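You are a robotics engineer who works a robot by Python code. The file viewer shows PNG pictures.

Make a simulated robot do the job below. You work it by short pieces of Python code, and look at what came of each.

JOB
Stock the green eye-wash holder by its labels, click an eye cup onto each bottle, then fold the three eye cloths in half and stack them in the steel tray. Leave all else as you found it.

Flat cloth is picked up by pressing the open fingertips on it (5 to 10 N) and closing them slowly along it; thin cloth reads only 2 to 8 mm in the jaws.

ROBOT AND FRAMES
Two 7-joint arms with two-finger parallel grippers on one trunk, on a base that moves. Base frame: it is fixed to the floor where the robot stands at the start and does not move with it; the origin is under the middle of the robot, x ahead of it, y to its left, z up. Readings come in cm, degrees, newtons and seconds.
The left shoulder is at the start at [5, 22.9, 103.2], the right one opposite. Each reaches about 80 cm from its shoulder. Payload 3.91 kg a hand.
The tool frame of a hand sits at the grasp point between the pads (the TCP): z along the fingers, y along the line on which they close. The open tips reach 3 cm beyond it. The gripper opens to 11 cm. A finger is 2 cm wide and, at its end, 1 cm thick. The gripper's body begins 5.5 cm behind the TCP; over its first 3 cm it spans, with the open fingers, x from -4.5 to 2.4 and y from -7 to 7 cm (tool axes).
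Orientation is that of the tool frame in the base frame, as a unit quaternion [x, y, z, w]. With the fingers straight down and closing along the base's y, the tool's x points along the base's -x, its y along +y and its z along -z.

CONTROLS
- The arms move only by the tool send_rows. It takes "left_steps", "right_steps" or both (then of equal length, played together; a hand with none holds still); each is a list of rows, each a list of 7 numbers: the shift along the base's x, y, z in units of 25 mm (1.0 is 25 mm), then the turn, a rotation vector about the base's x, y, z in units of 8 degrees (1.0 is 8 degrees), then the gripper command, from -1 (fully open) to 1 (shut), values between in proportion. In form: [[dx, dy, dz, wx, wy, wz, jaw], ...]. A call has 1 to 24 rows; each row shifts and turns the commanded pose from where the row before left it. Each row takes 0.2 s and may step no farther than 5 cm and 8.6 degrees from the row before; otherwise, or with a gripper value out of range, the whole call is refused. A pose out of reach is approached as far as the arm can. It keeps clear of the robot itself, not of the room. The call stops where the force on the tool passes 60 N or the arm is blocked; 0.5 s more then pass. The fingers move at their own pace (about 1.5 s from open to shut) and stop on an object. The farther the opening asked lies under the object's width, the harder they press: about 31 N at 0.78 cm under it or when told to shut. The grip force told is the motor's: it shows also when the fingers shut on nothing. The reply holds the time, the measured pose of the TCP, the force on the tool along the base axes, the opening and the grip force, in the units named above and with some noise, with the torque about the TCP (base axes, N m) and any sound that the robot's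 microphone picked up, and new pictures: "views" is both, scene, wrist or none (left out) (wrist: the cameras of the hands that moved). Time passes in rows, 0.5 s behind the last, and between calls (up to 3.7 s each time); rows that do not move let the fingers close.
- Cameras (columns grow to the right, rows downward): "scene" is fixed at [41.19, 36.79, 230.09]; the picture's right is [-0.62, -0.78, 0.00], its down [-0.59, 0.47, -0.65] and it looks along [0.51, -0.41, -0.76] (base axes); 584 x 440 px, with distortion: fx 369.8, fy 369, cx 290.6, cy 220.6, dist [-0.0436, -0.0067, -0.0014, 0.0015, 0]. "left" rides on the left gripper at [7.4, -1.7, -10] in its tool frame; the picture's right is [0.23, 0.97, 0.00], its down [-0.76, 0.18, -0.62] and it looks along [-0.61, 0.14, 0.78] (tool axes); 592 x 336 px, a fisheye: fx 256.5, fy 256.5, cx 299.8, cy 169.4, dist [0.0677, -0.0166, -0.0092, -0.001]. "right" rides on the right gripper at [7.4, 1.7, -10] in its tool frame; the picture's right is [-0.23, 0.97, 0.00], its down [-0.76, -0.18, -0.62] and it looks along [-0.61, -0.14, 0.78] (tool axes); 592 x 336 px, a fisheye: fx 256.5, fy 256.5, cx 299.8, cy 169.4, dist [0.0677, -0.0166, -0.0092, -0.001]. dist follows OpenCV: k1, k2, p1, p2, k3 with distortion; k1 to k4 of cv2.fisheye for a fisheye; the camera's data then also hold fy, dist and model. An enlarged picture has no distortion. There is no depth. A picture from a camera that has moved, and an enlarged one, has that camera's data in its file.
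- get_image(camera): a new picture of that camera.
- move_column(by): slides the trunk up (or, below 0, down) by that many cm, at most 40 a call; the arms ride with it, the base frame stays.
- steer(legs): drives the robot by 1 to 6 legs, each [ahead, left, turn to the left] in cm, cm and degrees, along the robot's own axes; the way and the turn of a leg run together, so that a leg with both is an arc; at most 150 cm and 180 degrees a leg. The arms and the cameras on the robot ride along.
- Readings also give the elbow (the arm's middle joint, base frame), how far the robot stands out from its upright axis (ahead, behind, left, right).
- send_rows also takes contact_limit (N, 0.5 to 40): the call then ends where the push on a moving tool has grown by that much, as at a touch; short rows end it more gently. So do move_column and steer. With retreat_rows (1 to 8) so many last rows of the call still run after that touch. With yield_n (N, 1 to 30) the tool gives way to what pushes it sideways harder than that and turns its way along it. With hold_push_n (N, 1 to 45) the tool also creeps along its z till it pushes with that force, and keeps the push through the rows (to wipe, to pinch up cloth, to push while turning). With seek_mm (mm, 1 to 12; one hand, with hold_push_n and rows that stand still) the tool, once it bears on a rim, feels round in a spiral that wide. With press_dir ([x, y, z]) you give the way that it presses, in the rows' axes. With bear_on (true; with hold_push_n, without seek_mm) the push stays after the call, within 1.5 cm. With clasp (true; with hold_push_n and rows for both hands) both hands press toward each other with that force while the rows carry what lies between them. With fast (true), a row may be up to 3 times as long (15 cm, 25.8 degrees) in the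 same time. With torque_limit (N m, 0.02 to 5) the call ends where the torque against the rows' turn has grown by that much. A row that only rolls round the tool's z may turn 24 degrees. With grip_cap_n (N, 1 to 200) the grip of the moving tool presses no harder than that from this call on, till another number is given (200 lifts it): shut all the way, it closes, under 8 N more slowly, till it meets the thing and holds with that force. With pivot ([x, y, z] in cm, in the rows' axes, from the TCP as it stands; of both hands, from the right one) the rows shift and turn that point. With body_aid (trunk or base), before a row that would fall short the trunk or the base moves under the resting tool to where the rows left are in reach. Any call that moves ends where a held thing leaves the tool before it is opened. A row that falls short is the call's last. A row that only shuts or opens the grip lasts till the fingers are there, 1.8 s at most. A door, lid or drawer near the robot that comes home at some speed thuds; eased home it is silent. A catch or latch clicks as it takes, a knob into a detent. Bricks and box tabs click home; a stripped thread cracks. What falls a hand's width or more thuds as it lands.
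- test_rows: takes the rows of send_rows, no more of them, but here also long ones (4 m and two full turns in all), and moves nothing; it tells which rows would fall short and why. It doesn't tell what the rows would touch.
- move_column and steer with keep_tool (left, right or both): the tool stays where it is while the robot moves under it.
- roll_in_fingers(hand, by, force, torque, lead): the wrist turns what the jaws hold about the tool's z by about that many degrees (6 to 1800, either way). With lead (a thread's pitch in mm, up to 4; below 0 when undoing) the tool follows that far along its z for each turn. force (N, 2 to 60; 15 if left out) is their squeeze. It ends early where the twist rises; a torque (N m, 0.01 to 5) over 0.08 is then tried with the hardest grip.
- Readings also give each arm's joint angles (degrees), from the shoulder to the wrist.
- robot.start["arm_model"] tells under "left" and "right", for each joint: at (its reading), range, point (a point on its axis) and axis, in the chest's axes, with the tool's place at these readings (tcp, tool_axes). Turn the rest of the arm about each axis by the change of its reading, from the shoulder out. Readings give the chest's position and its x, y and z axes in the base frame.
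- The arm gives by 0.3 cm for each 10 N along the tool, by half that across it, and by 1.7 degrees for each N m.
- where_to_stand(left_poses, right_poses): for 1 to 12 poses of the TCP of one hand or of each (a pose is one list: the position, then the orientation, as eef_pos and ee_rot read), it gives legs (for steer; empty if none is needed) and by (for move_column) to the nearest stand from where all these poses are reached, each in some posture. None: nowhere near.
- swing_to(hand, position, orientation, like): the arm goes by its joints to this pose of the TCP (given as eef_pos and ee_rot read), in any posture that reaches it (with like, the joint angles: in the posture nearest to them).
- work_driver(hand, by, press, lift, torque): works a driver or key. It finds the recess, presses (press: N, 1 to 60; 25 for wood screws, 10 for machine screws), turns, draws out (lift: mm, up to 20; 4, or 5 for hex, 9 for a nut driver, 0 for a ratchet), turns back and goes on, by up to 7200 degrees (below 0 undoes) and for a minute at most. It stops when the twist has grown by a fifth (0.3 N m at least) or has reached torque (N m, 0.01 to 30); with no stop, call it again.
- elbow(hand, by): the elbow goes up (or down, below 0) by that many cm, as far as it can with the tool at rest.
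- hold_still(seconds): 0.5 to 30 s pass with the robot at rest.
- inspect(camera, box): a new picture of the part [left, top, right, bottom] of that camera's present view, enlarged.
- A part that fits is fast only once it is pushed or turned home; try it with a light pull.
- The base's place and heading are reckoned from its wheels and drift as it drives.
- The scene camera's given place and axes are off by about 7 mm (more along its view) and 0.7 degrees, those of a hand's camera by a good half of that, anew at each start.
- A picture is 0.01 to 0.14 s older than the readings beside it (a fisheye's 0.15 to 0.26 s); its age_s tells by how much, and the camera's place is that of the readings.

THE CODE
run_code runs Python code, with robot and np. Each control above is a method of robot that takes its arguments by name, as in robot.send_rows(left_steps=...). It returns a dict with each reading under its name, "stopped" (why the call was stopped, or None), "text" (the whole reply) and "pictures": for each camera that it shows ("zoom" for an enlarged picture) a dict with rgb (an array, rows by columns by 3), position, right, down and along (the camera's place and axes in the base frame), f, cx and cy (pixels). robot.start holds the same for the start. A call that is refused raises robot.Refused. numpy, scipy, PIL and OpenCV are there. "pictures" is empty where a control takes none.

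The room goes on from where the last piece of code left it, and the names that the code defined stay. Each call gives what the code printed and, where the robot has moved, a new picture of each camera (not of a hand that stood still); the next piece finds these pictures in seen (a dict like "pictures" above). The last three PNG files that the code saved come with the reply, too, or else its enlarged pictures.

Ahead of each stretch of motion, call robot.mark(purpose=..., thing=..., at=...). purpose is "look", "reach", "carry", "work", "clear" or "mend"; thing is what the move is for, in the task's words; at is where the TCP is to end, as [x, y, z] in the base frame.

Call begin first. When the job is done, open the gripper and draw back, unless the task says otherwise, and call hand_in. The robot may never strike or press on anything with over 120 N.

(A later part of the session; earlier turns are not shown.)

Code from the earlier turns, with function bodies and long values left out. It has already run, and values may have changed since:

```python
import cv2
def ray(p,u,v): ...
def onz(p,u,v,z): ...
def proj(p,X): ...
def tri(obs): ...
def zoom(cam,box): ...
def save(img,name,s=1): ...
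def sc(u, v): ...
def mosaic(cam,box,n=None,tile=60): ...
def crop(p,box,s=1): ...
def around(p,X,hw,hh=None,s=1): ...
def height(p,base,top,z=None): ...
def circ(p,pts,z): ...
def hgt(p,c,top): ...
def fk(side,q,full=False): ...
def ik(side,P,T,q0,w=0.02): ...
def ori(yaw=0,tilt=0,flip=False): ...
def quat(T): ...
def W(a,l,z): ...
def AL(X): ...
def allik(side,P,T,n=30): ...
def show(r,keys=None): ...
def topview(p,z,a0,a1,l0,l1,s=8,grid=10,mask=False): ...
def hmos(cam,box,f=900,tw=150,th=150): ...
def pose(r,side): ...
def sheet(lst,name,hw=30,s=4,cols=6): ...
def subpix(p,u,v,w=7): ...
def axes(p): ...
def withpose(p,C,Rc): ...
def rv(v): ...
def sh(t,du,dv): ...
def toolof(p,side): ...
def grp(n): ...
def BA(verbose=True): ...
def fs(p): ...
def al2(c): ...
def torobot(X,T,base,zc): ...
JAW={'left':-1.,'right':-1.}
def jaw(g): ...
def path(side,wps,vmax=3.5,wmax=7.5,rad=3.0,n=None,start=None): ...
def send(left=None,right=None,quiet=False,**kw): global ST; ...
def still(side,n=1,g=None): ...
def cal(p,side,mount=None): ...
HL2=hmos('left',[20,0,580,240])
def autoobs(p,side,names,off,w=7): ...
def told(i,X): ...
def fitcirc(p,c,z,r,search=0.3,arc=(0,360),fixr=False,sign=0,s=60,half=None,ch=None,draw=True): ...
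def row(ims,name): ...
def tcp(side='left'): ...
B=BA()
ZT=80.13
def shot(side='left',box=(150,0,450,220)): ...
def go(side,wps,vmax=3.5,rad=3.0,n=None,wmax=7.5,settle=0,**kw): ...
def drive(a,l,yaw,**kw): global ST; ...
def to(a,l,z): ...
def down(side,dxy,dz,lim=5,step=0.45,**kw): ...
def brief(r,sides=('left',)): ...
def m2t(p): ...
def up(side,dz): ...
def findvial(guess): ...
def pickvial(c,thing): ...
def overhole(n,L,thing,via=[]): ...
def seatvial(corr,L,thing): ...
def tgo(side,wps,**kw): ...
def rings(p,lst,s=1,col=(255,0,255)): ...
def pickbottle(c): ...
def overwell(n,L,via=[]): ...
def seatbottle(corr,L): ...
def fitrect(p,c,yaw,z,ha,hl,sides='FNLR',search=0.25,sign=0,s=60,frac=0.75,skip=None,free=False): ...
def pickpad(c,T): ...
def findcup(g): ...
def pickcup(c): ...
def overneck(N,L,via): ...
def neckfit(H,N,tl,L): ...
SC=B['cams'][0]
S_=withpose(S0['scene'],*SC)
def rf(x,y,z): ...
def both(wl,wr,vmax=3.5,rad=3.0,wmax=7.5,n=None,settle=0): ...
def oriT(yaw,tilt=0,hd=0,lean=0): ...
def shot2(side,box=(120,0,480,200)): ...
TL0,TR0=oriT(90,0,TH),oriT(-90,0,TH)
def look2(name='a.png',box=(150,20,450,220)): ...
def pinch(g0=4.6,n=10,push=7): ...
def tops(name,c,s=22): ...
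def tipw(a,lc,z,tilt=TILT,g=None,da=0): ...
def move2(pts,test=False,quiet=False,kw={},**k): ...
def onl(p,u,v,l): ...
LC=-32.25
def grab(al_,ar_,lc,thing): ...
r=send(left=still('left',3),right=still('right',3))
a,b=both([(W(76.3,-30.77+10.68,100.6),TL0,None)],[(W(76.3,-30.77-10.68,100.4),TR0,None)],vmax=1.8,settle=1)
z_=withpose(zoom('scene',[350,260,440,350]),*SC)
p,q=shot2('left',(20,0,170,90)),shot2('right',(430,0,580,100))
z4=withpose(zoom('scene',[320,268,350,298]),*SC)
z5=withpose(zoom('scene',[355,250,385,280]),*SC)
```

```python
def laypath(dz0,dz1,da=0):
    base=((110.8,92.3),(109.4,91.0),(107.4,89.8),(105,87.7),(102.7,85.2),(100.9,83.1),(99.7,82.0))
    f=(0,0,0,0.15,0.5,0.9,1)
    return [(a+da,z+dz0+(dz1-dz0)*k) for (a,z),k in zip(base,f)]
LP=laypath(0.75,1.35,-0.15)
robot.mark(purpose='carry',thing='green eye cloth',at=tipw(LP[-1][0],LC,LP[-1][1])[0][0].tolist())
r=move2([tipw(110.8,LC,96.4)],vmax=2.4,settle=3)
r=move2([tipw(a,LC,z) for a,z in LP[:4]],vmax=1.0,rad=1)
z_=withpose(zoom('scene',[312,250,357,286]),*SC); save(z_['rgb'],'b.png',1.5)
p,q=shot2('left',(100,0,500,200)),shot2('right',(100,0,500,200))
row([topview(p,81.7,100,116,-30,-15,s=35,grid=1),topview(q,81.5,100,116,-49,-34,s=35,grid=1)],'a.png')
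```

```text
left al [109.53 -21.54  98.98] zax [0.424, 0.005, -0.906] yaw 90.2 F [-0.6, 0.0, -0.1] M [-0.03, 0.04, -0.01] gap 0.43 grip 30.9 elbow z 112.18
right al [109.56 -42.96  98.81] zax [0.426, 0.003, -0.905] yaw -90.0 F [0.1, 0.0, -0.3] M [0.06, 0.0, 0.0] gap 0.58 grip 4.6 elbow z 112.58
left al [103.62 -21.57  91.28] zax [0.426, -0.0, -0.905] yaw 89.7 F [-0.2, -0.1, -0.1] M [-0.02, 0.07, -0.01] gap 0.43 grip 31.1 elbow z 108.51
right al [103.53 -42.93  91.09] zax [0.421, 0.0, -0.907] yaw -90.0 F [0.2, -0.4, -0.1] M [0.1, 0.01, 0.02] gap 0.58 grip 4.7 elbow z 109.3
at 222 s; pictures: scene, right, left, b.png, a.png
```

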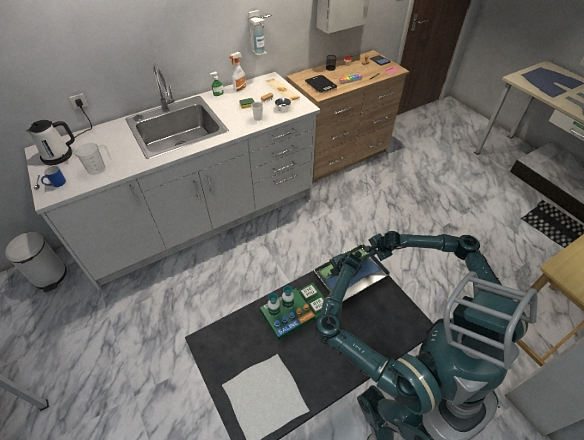

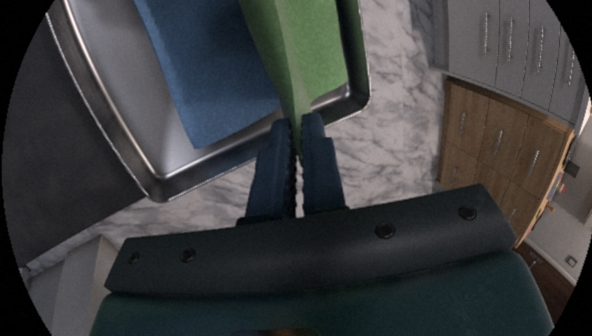

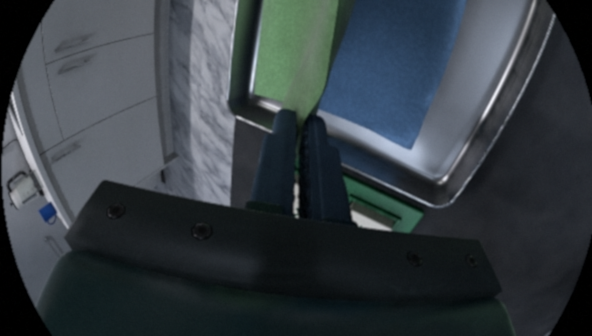

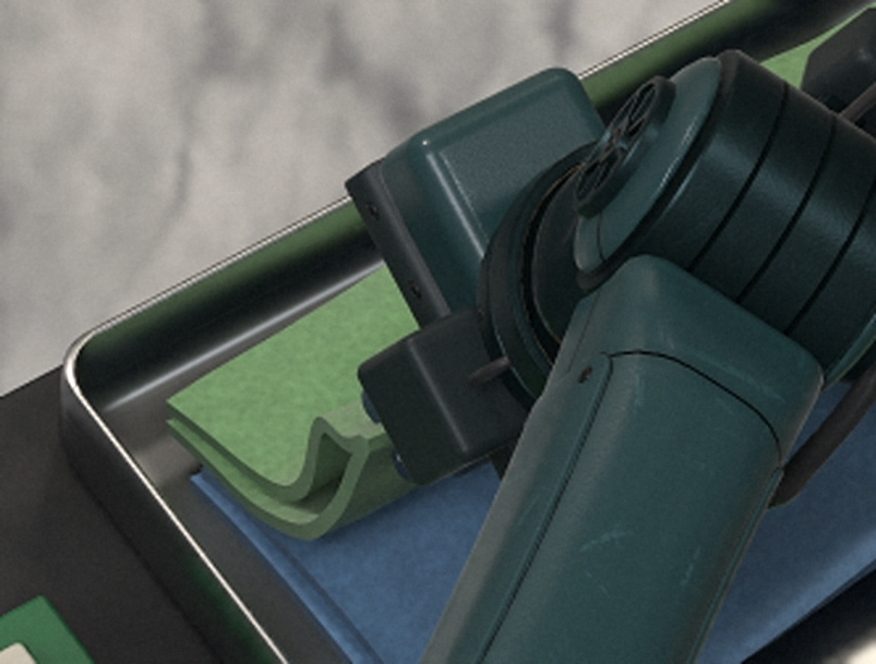

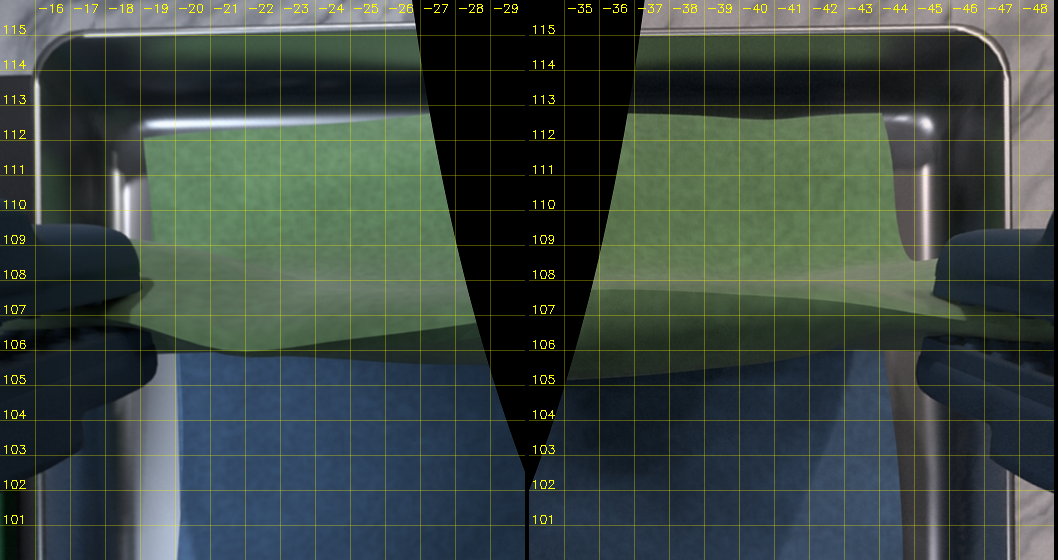

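```python
r=move2([tipw(a,LC-0.05,z) for a,z in ((102.4,87.5),(100.7,85.2),(99.5,83.35))],vmax=1.0,rad=1)
robot.mark(purpose='clear',thing='green eye cloth',at=tipw(97,LC,88)[0][0].tolist())
send(left=still('left',1,2.2),right=still('right',1,2.2))
z_=withpose(zoom('scene',[312,250,357,295]),*SC); save(z_['rgb'],'b.png',1.3)
```

```text
left al [ 98.24 -21.6   86.12] zax [0.422, -0.003, -0.906] yaw 90.2 F [0.0, 0.0, 0.0] M [-0.03, 0.05, -0.02] gap 0.43 grip 31.0 elbow z 106.3
right al [ 98.27 -42.96  85.92] zax [0.424, 0.001, -0.906] yaw -90.2 F [0.0, -0.1, 0.1] M [0.08, -0.02, 0.01] gap 0.58 grip 4.8 elbow z 107.19
left al [ 98.24 -21.59  86.11] zax [0.422, -0.003, -0.906] yaw 90.2 F [-0.2, 0.2, 0.0] M [-0.03, -0.02, -0.01] gap 2.23 grip 0.1 elbow z 106.3
right al [ 98.27 -42.98  85.92] zax [0.424, 0.001, -0.906] yaw -90.2 F [0.2, -0.5, 0.4] M [0.08, 0.03, 0.01] gap 2.18 grip 0.0 elbow z 107.19
at 225 s; pictures: scene, right, left, b.png
```

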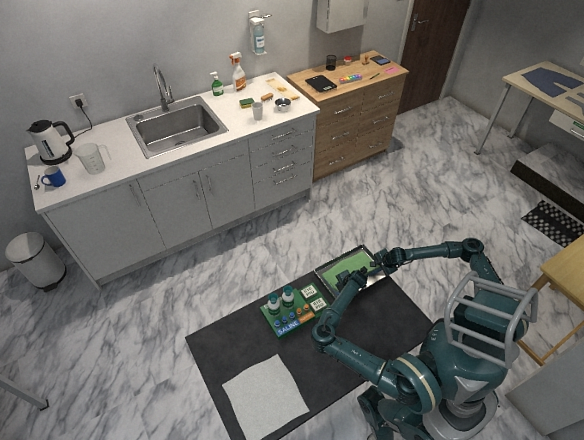

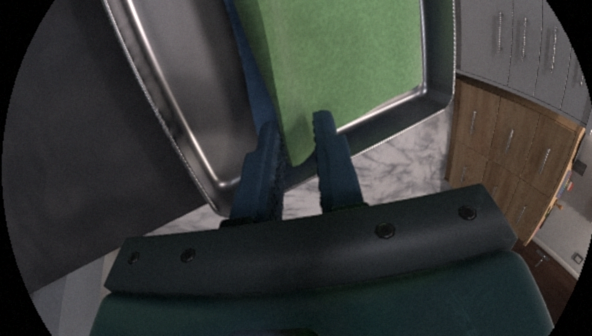

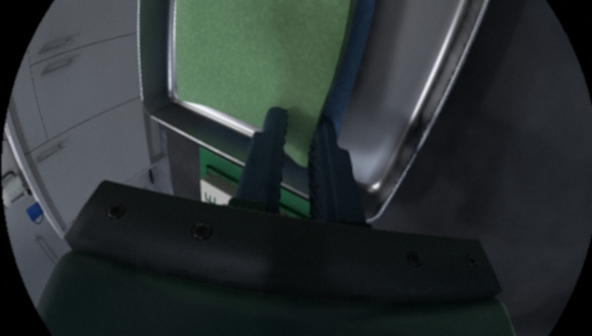

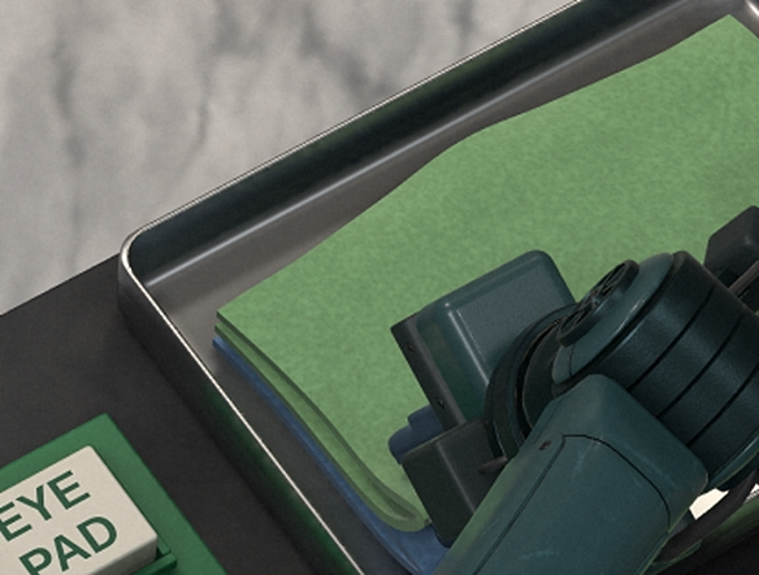

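```python
robot.mark(purpose='reach',thing='white eye cloth',at=tipw(76.3,29.5,80.4,0)[0][0].tolist())
r=move2([tipw(97.2,LC,86.0),tipw(92.5,LC,89.8,20),tipw(76.4,-30.9,89.8,0,4.6)],vmax=2.6,rad=2)
z_=withpose(zoom('scene',[310,240,395,310]),*SC); save(z_['rgb'],'b.png',1.7)
```

```text
left al [ 76.32 -20.21  92.78] zax [-0.002, 0.001, -1.0] yaw 89.7 F [0.3, -0.2, 0.0] M [0.03, 0.04, 0.0] gap 4.63 grip 0.1 elbow z 109.11
right al [ 76.37 -41.55  92.67] zax [0.004, -0.001, -1.0] yaw -90.1 F [0.2, -0.4, 0.4] M [0.06, 0.01, 0.0] gap 4.57 grip 0.1 elbow z 110.3
at 228 s; pictures: scene, right, left, b.png
```

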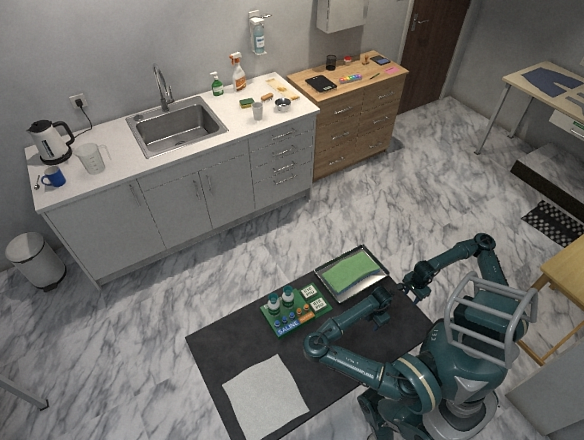

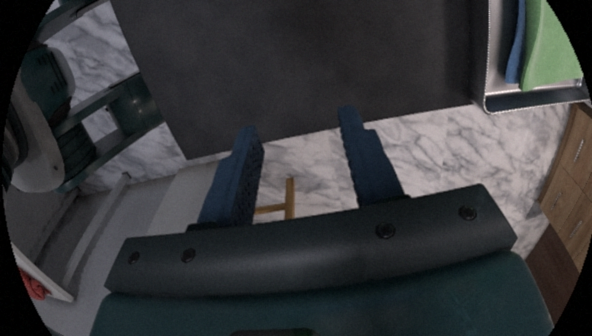

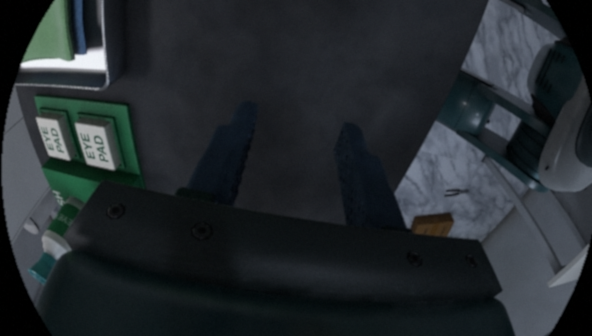

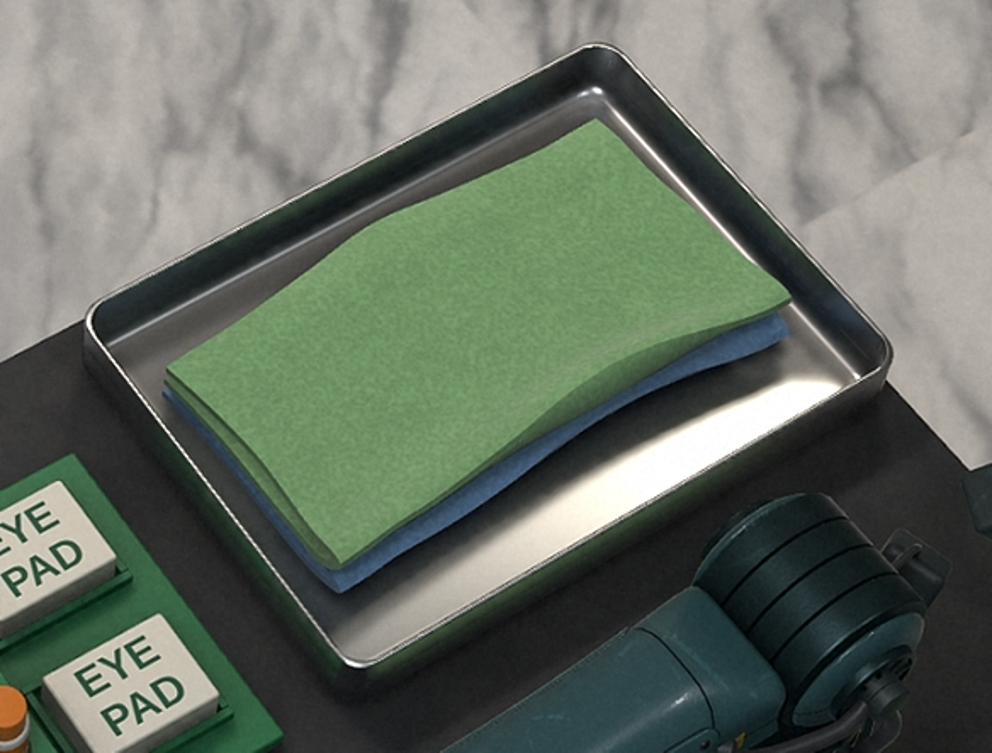

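```python
Lp=cal(seen['left'],'left')
for n,uv in dict(pliers=(456,192),box=(432,222),leg=(495,163)).items(): print(n,AL(onz(Lp,*uv,0)))
q2=cal(HL2,'left')
for n,uv in dict(pliers=(1620,508),box=(1590,605),box2=(1475,615),green=(1640,770),black=(1310,750)).items(): print(n,AL(onz(q2,*uv,0)))
print('scene leg',AL(onz(S_,45,403,0)),'bin',AL(onz(S_,50,285,0)))
for uv in ((358,400),(372,388),(378,436)): print(uv,[AL(onz(S_,*uv,z)).round(0).tolist() for z in (10,30,50)])
zk=withpose(zoom('scene',[345,350,465,440]),*SC)
```

```text
pliers [-39.1   48.43   0.  ]
box [-38.76  77.19   0.  ]
leg [-53.16  21.69   0.  ]
pliers [-37.16  49.2    0.  ]
box [-44.71  67.93   0.  ]
box2 [-22.68  75.24   0.  ]
green [-92.96 104.46   0.  ]
black [ -8.79 111.37   0.  ]
scene leg [159.37 138.17   0.  ] bin [244.42 122.22   0.  ]
(358, 400) [[66.0, -20.0, 10.0], [63.0, -14.0, 30.0], [61.0, -8.0, 50.0]]
(372, 388) [[67.0, -30.0, 10.0], [64.0, -24.0, 30.0], [61.0, -17.0, 50.0]]
(378, 436) [[46.0, -18.0, 10.0], [45.0, -12.0, 30.0], [44.0, -7.0, 50.0]]
at 228 s; pictures: 1020_zoom.png
```

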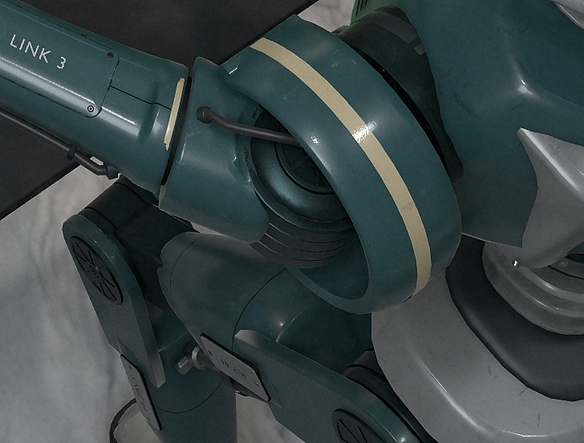

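```python
drive(42.8,29.8,0)
ST=robot.hold_still(seconds=0.5)
p,q=tops('a.png',(76,30))
```

```text
base [42.06 29.89] 1.5 t 233.4
left al [75.37 40.84 92.78] zax [-0.0, 0.003, -1.0] yaw 90.6 F [0.3, 0.2, -0.1] M [-0.02, 0.04, 0.01] gap 4.63 grip 0.1 elbow z 109.09
right al [75.71 19.53 92.65] zax [0.004, -0.001, -1.0] yaw -89.3 F [0.0, -0.5, -0.2] M [0.08, -0.01, 0.0] gap 4.57 grip 0.2 elbow z 110.31
at 234 s; pictures: scene, right, left, a.png
```

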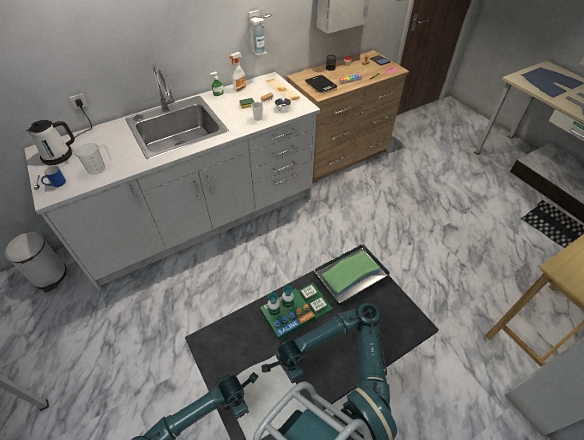

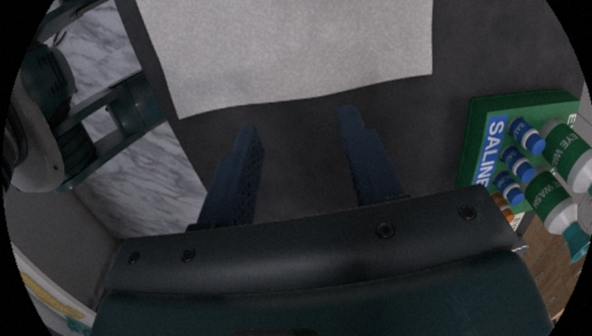

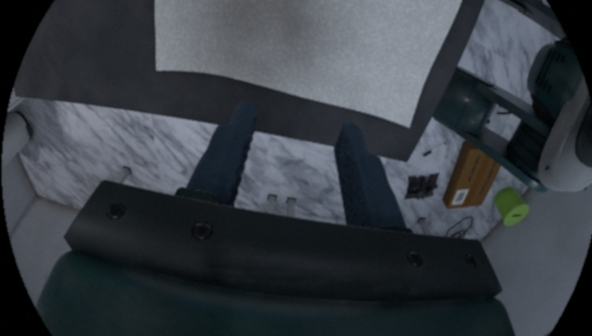

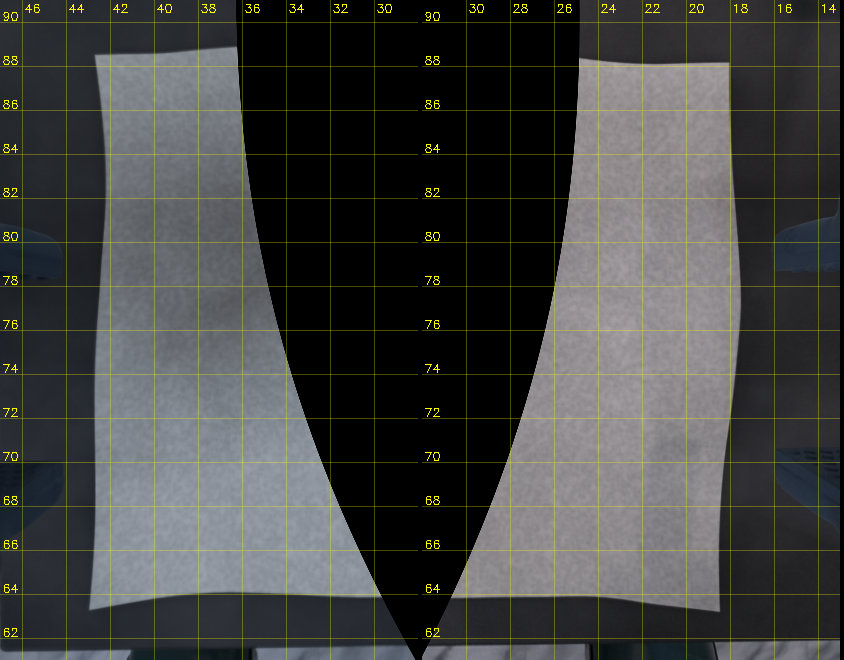

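```python
def pinch(g0=4.6,n=8,push=7):
    R_=[[0,0,0,0,0,0,jaw(g)] for g in np.linspace(g0,1.05,n+1)[1:]]+[[0,0,0,0,0,0,1.0]]*2
    return send(left=R_,right=[list(x) for x in R_],hold_push_n=push)
r=grab(76.13,75.78,30.12,'white eye cloth')
p,q=tops('a.png',(76,30))
z_=withpose(zoom('scene',[310,240,395,310]),*SC)
row([topview(z_,B['zt']+z,92,115,-49,-15,s=22,grid=2) for z in (2.0,)],'b.png')
```

```text
left al [76.08 40.84 83.35] zax [0.003, 0.003, -1.0] yaw 90.2 F [-0.1, 0.9, 8.1] M [0.04, 0.07, 0.02] gap 4.63 grip 0.6 elbow z 104.2
right al [75.75 19.46 83.19] zax [0.003, 0.0, -1.0] yaw -90.1 F [0.0, -1.1, 7.4] M [0.05, 0.02, 0.0] gap 4.57 grip 0.0 elbow z 105.21
left al [76.18 40.77 83.33] zax [-0.001, -0.004, -1.0] yaw 89.7 F [0.3, 0.7, 7.6] M [0.03, 0.03, 0.0] gap 0.43 grip 31.3 elbow z 104.08
right al [75.73 19.47 83.2 ] zax [0.007, -0.001, -1.0] yaw -90.1 F [0.1, -0.8, 4.9] M [0.02, 0.01, -0.01] gap 0.43 grip 30.7 elbow z 105.21
at 242 s; pictures: scene, right, left, a.png, b.png
```

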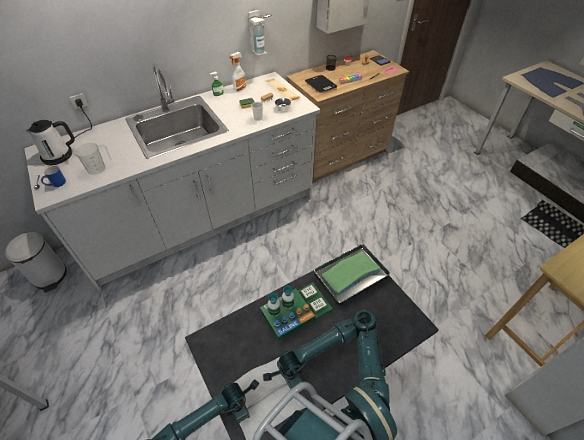

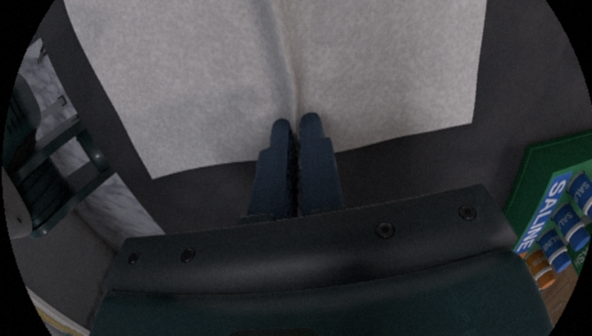

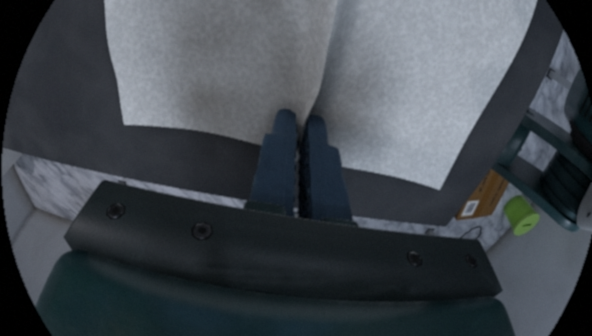

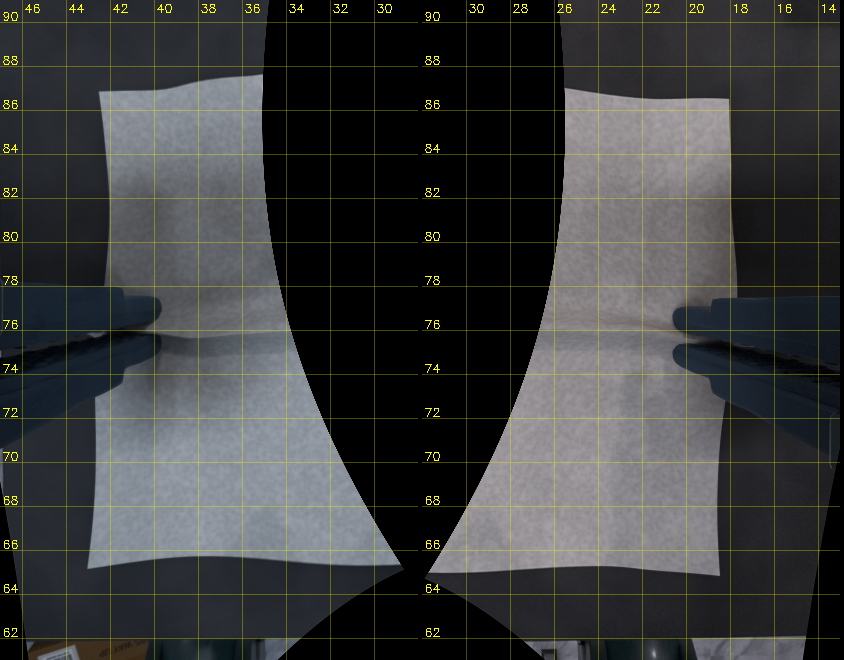

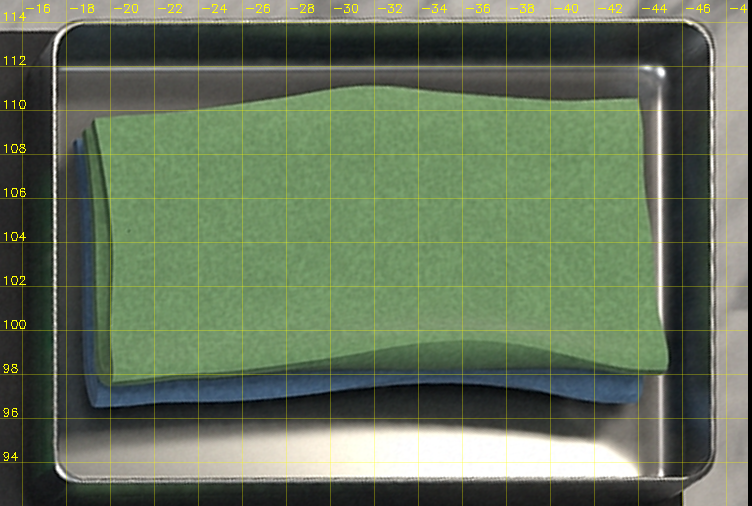

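```python
robot.mark(purpose='work',thing='white eye cloth',at=W(76,40.8,100.8).tolist())
a,b=both([(W(75.9,30.12+10.68,101.2),TL0,None)],[(W(76.0,30.12-10.68,101.0),TR0,None)],vmax=1.8,settle=1)
send(left=a,right=b)
assert ST['left_finger_gap']>0.25 and ST['right_finger_gap']>0.25
robot.mark(purpose='carry',thing='white eye cloth',at=W(98.2,-21.6,87.3).tolist())
drive(42.8,-30.4,0)
ST=robot.hold_still(seconds=0.5)
p,q=shot2('left',(20,0,480,220)),shot2('right',(120,0,580,220))
row([topview(p,ZT+3.2,86,118,-36,-10,s=24,grid=2),topview(q,ZT+3.0,86,118,-52,-26,s=24,grid=2)],'a.png')
z_=withpose(zoom('scene',[310,240,440,350]),*SC); save(z_['rgb'],'b.png',1.6)
row([cv2.resize(x['rgb'],None,fx=1.6,fy=1.6,interpolation=cv2.INTER_CUBIC) for x in (crop(p,[0,0,520,320]),crop(q,[1090,0,1614,350]))],'c.png')
```

```text
left al [ 75.79  40.84 101.04] zax [0.0, -0.003, -1.0] yaw 90.1 F [0.0, -1.1, -0.5] M [-0.04, 0.04, -0.02] gap 0.43 grip 31.1 elbow z 114.3
right al [ 76.03  19.33 100.79] zax [-0.006, 0.002, -1.0] yaw -89.9 F [0.7, 0.8, 0.1] M [0.07, 0.02, -0.02] gap 0.43 grip 30.8 elbow z 114.09
base [ 42.71 -31.36] -0.10000000000000053 t 249.8
left al [ 76.9  -21.15 100.98] zax [-0.001, -0.001, -1.0] yaw 88.7 F [-0.1, -1.5, -0.1] M [0.02, 0.04, 0.01] gap 0.43 grip 30.5 elbow z 114.3
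right al [ 76.57 -42.64 100.74] zax [-0.007, 0.001, -1.0] yaw -91.4 F [0.2, 0.4, 0.2] M [0.11, -0.04, 0.01] gap 0.43 grip 31.1 elbow z 114.0
at 250 s; pictures: scene, right, left, a.png, b.png, c.png
```

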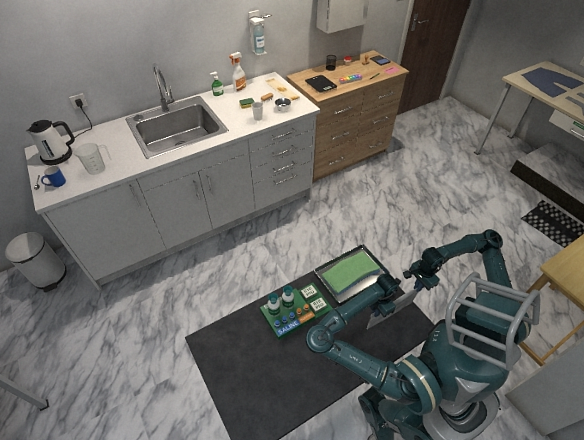

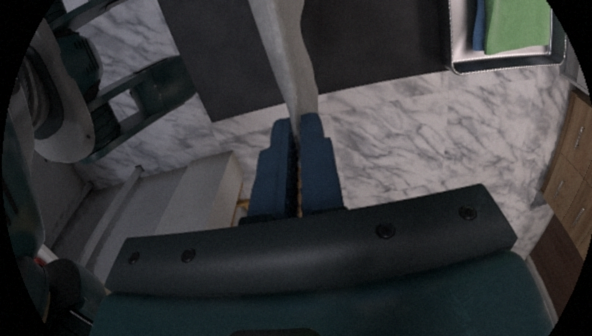

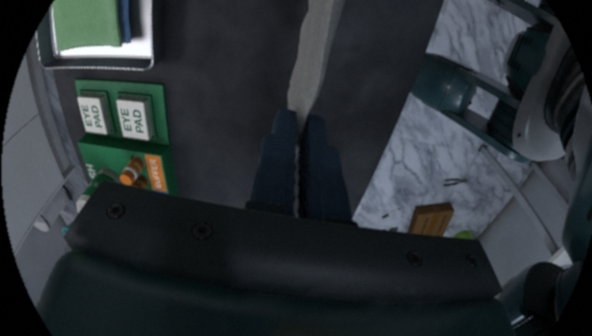

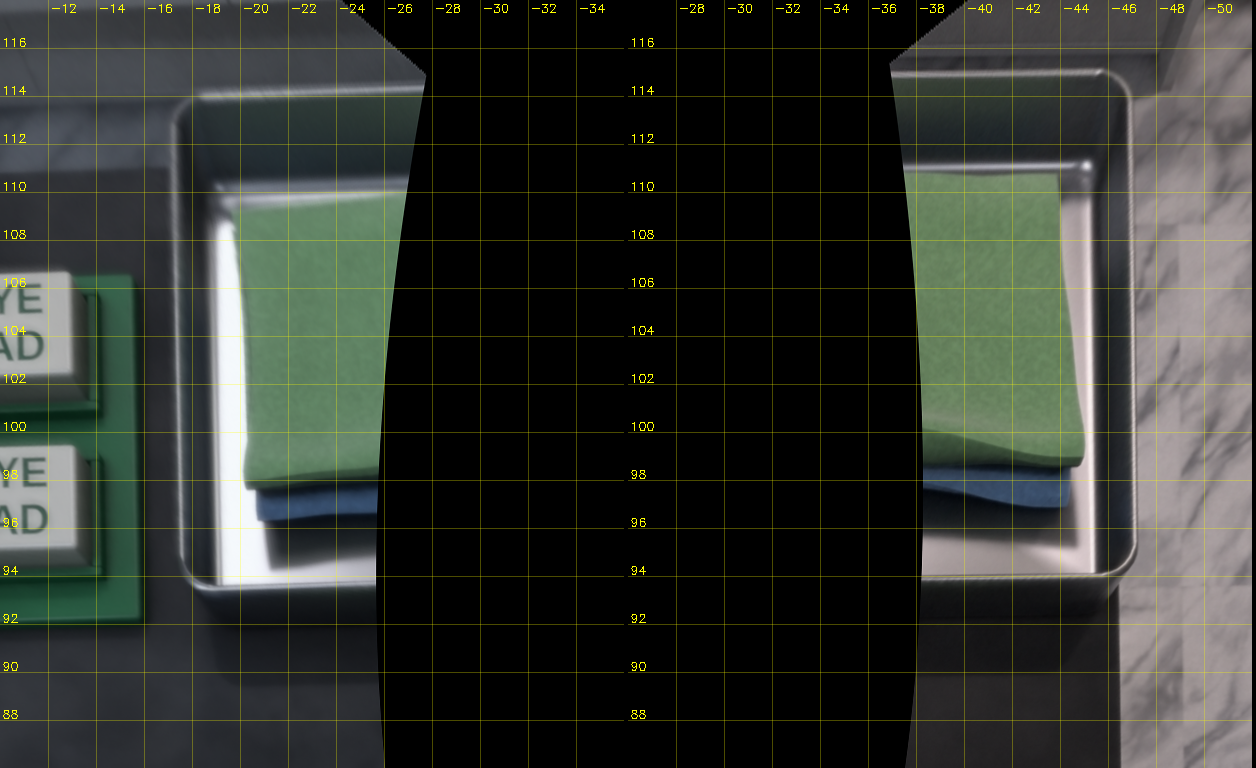

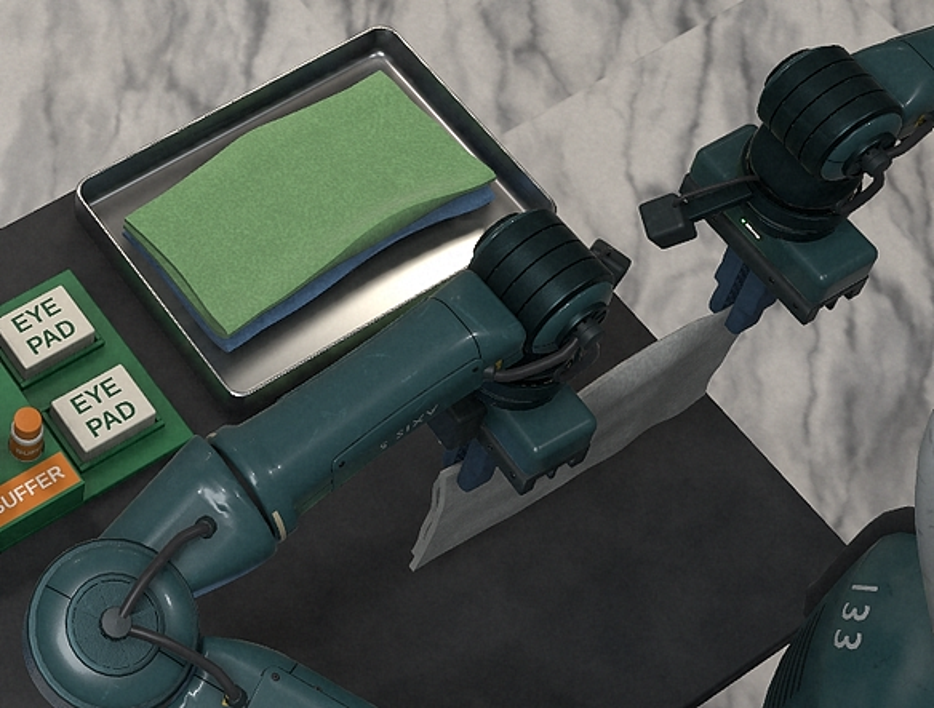

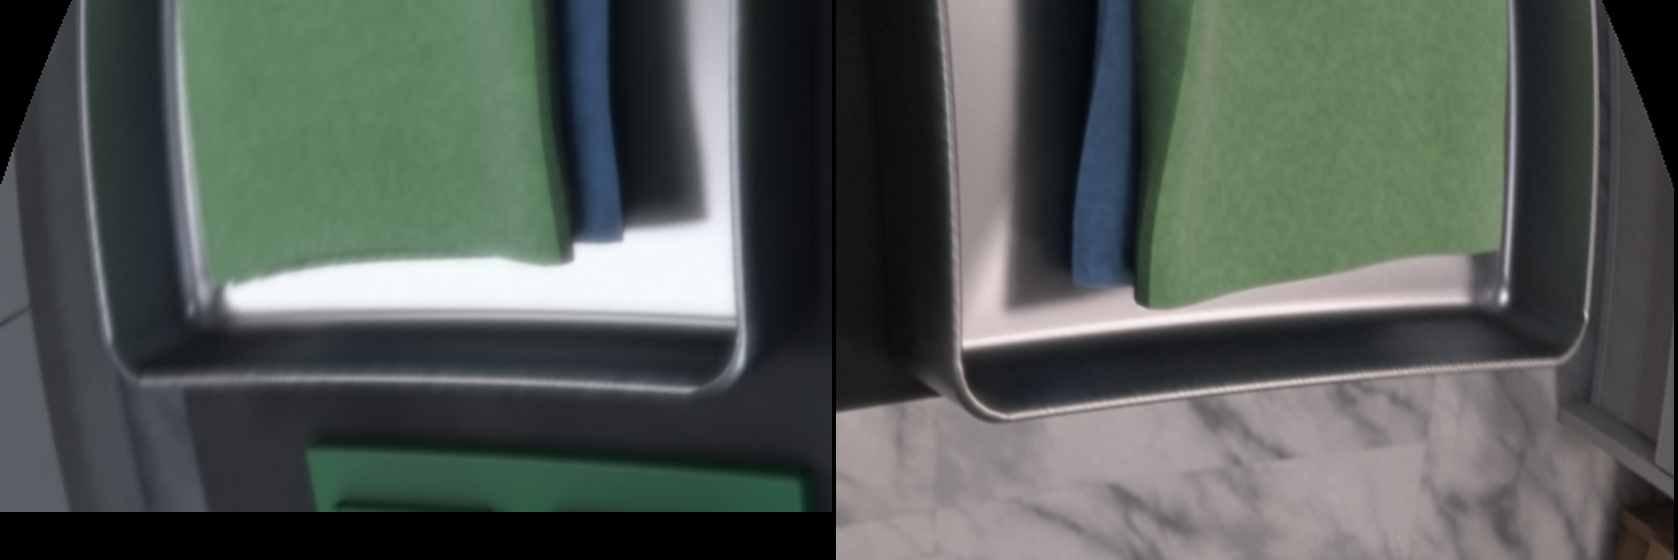

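```python
LC=-32.4; DA=-0.17
robot.mark(purpose='carry',thing='white eye cloth',at=tipw(100,LC,85,35)[0][0].tolist())
r=move2([tipw(110.6,LC,97.3,da=DA)],vmax=2.4,settle=3)
r=move2([tipw(a,LC,z,t,da=DA) for a,z,t in ((110.4,93.8,25),(109,92.5,25),(107,91.3,26),(104.6,89.6,28))],vmax=1.0,rad=1)
z_=withpose(zoom('scene',[312,250,357,286]),*SC); save(z_['rgb'],'b.png',1.5)
p,q=shot2('left',(100,0,500,200)),shot2('right',(100,0,500,200))
row([topview(p,82.5,96,116,-30,-15,s=35,grid=1),topview(q,82.3,96,116,-49,-34,s=35,grid=1)],'a.png')
```

```text
left al [109.2  -21.68 100.03] zax [0.425, -0.002, -0.905] yaw 89.8 F [-0.4, -0.1, -0.2] M [-0.04, 0.06, -0.02] gap 0.41 grip 30.7 elbow z 113.08
right al [109.5  -43.1   99.77] zax [0.427, -0.001, -0.904] yaw -90.1 F [-0.4, 0.4, 0.1] M [0.03, 0.04, -0.01] gap 0.43 grip 30.6 elbow z 112.7
left al [103.02 -21.79  92.17] zax [0.465, 0.004, -0.885] yaw 90.2 F [-0.5, 0.0, 0.0] M [-0.04, 0.05, -0.02] gap 0.41 grip 31.6 elbow z 109.39
right al [103.44 -43.07  92.04] zax [0.46, -0.001, -0.888] yaw -89.7 F [0.1, -0.3, 0.1] M [0.11, 0.1, 0.02] gap 0.43 grip 30.7 elbow z 109.08
at 257 s; pictures: scene, right, left, b.png, a.png
```

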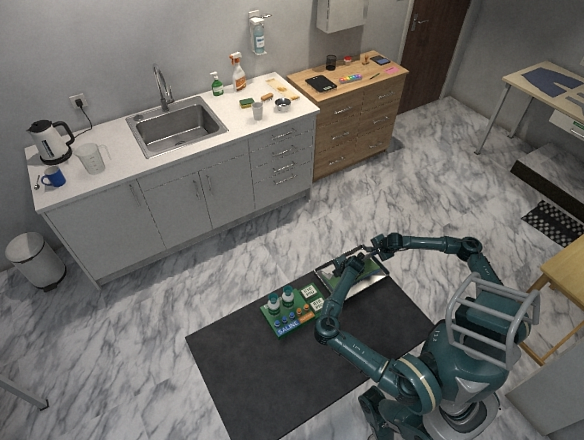

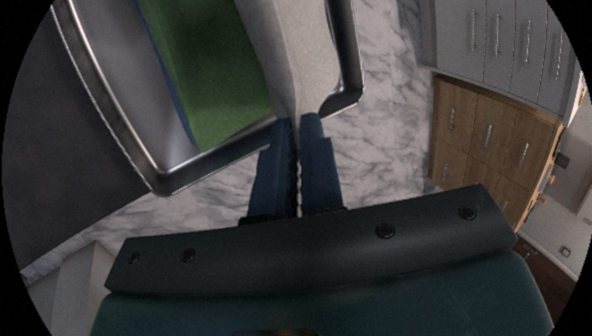

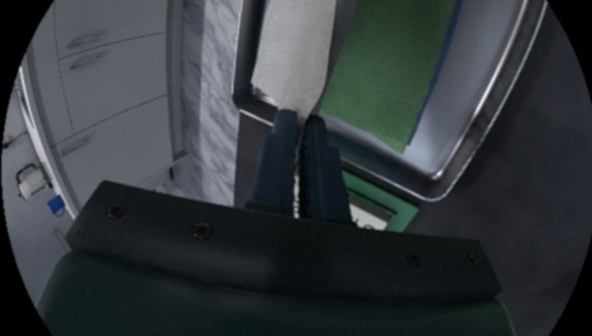

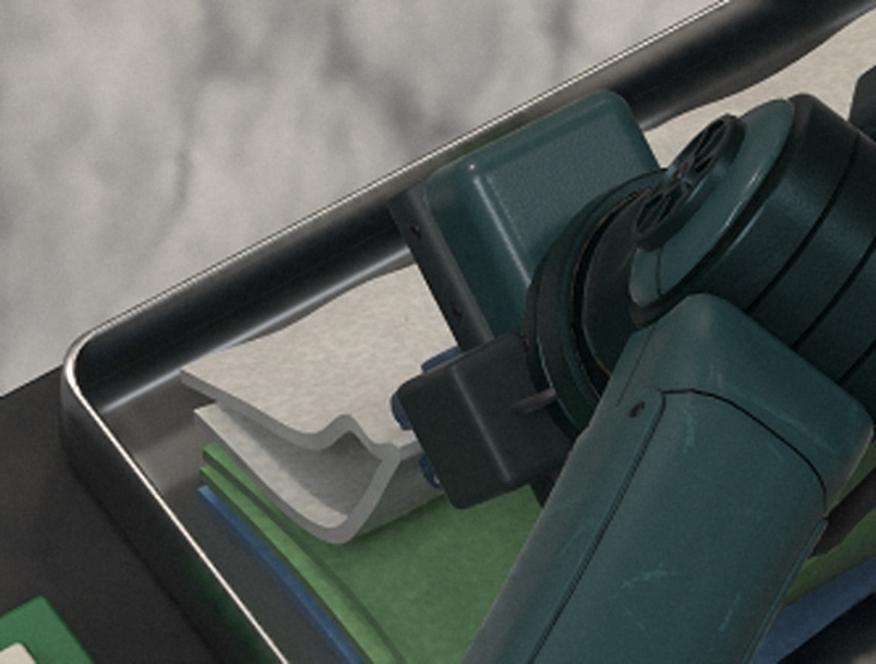

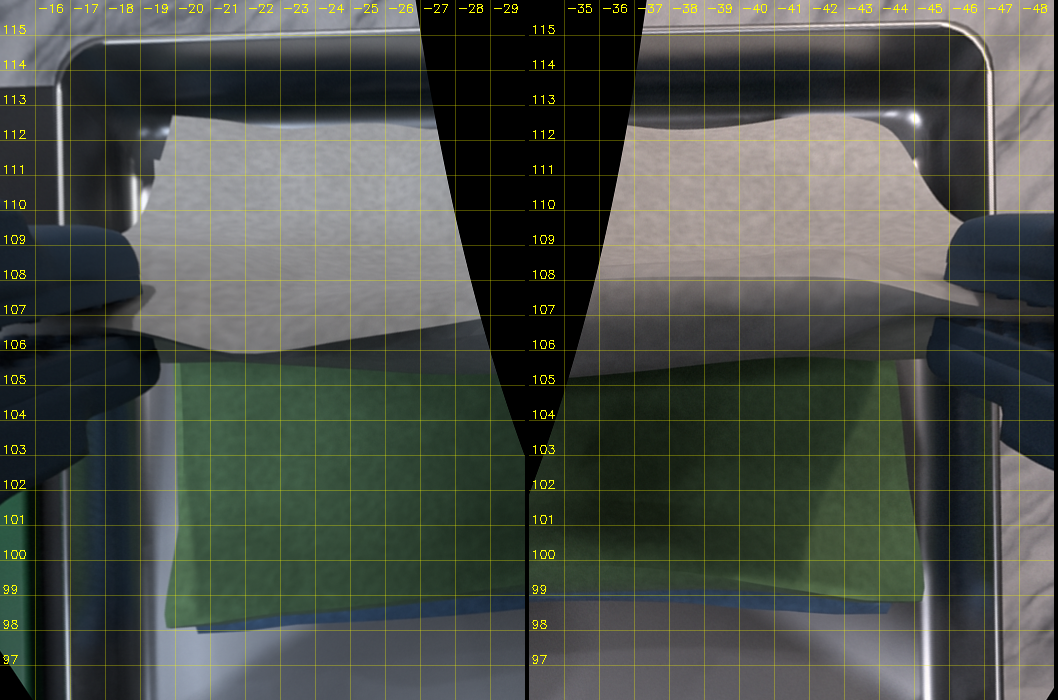

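```python
q2=hmos('right',[270,0,390,135],f=1500,tw=90,th=90); p2_=hmos('left',[215,0,335,135],f=1500,tw=90,th=90)
row([p2_['rgb'],q2['rgb']],'a.png')
z_=withpose(zoom('scene',[335,240,385,278]),*SC); save(z_['rgb'],'b.png',1.6)
```

```text
at 257 s; pictures: a.png, b.png
```

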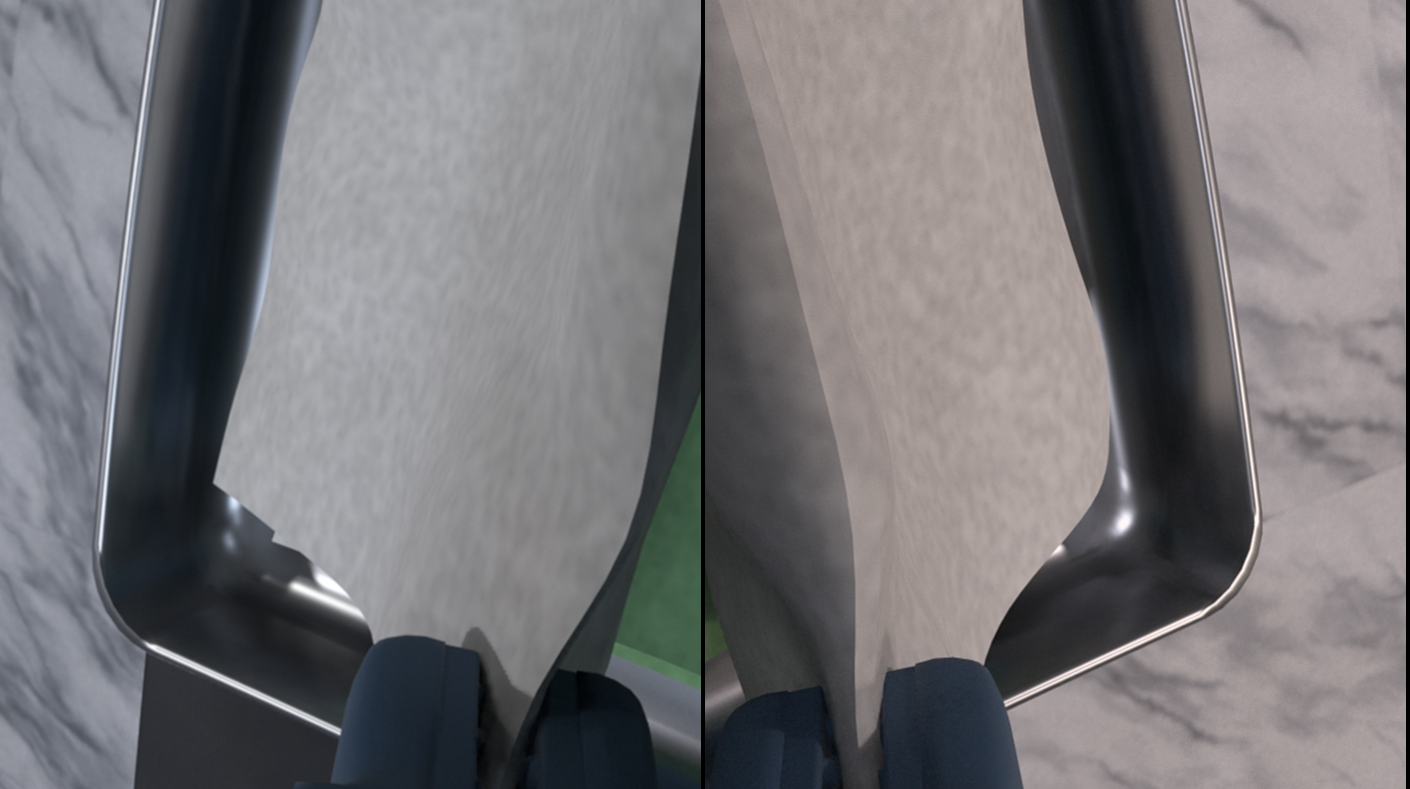

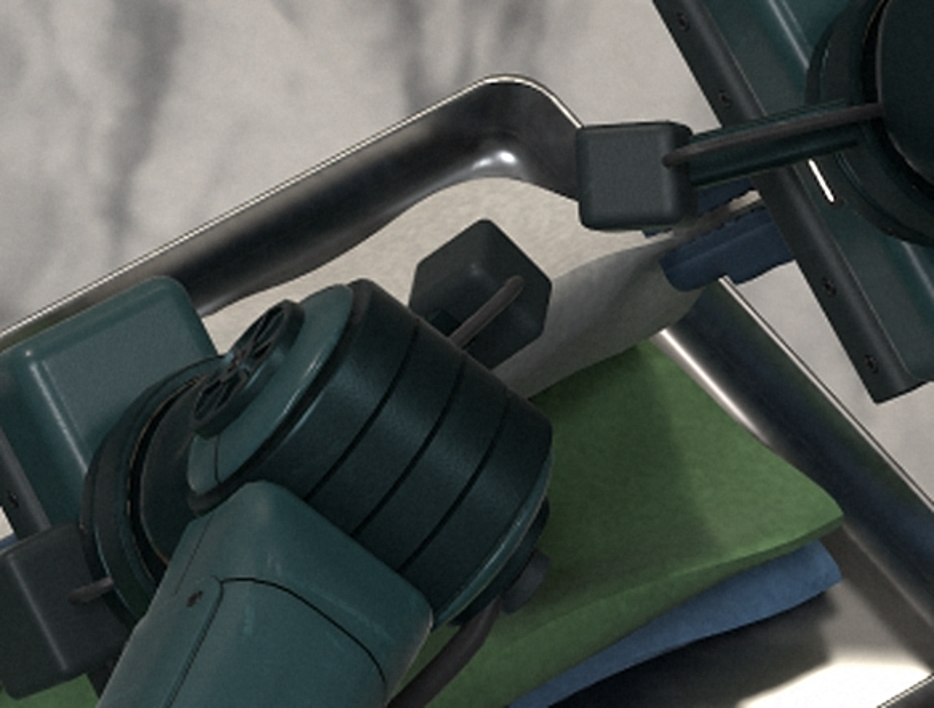

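```python
r=move2([tipw(102.6,LC,89.2,29,da=DA)],vmax=0.8,rad=1,settle=2)
def edgelook():
    q2=hmos('right',[270,0,410,135],f=1300,tw=100,th=100); p2_=hmos('left',[195,0,335,135],f=1300,tw=100,th=100)
    row([p2_['rgb'],q2['rgb']],'a.png')
    z1_=zoom('scene',[312,250,357,286]); z2_=zoom('scene',[340,242,385,278]); row([z1_['rgb'],z2_['rgb']],'b.png')
edgelook()
```

```text
left al [100.91 -21.65  91.83] zax [0.488, -0.002, -0.873] yaw 89.7 F [-0.4, -0.3, 0.1] M [-0.03, 0.07, -0.01] gap 0.41 grip 30.8 elbow z 109.61
right al [101.25 -43.06  91.6 ] zax [0.491, 0.002, -0.871] yaw -90.1 F [0.4, 0.2, 0.2] M [0.08, 0.13, 0.01] gap 0.43 grip 30.9 elbow z 109.2
at 259 s; pictures: scene, right, left, a.png, b.png
```

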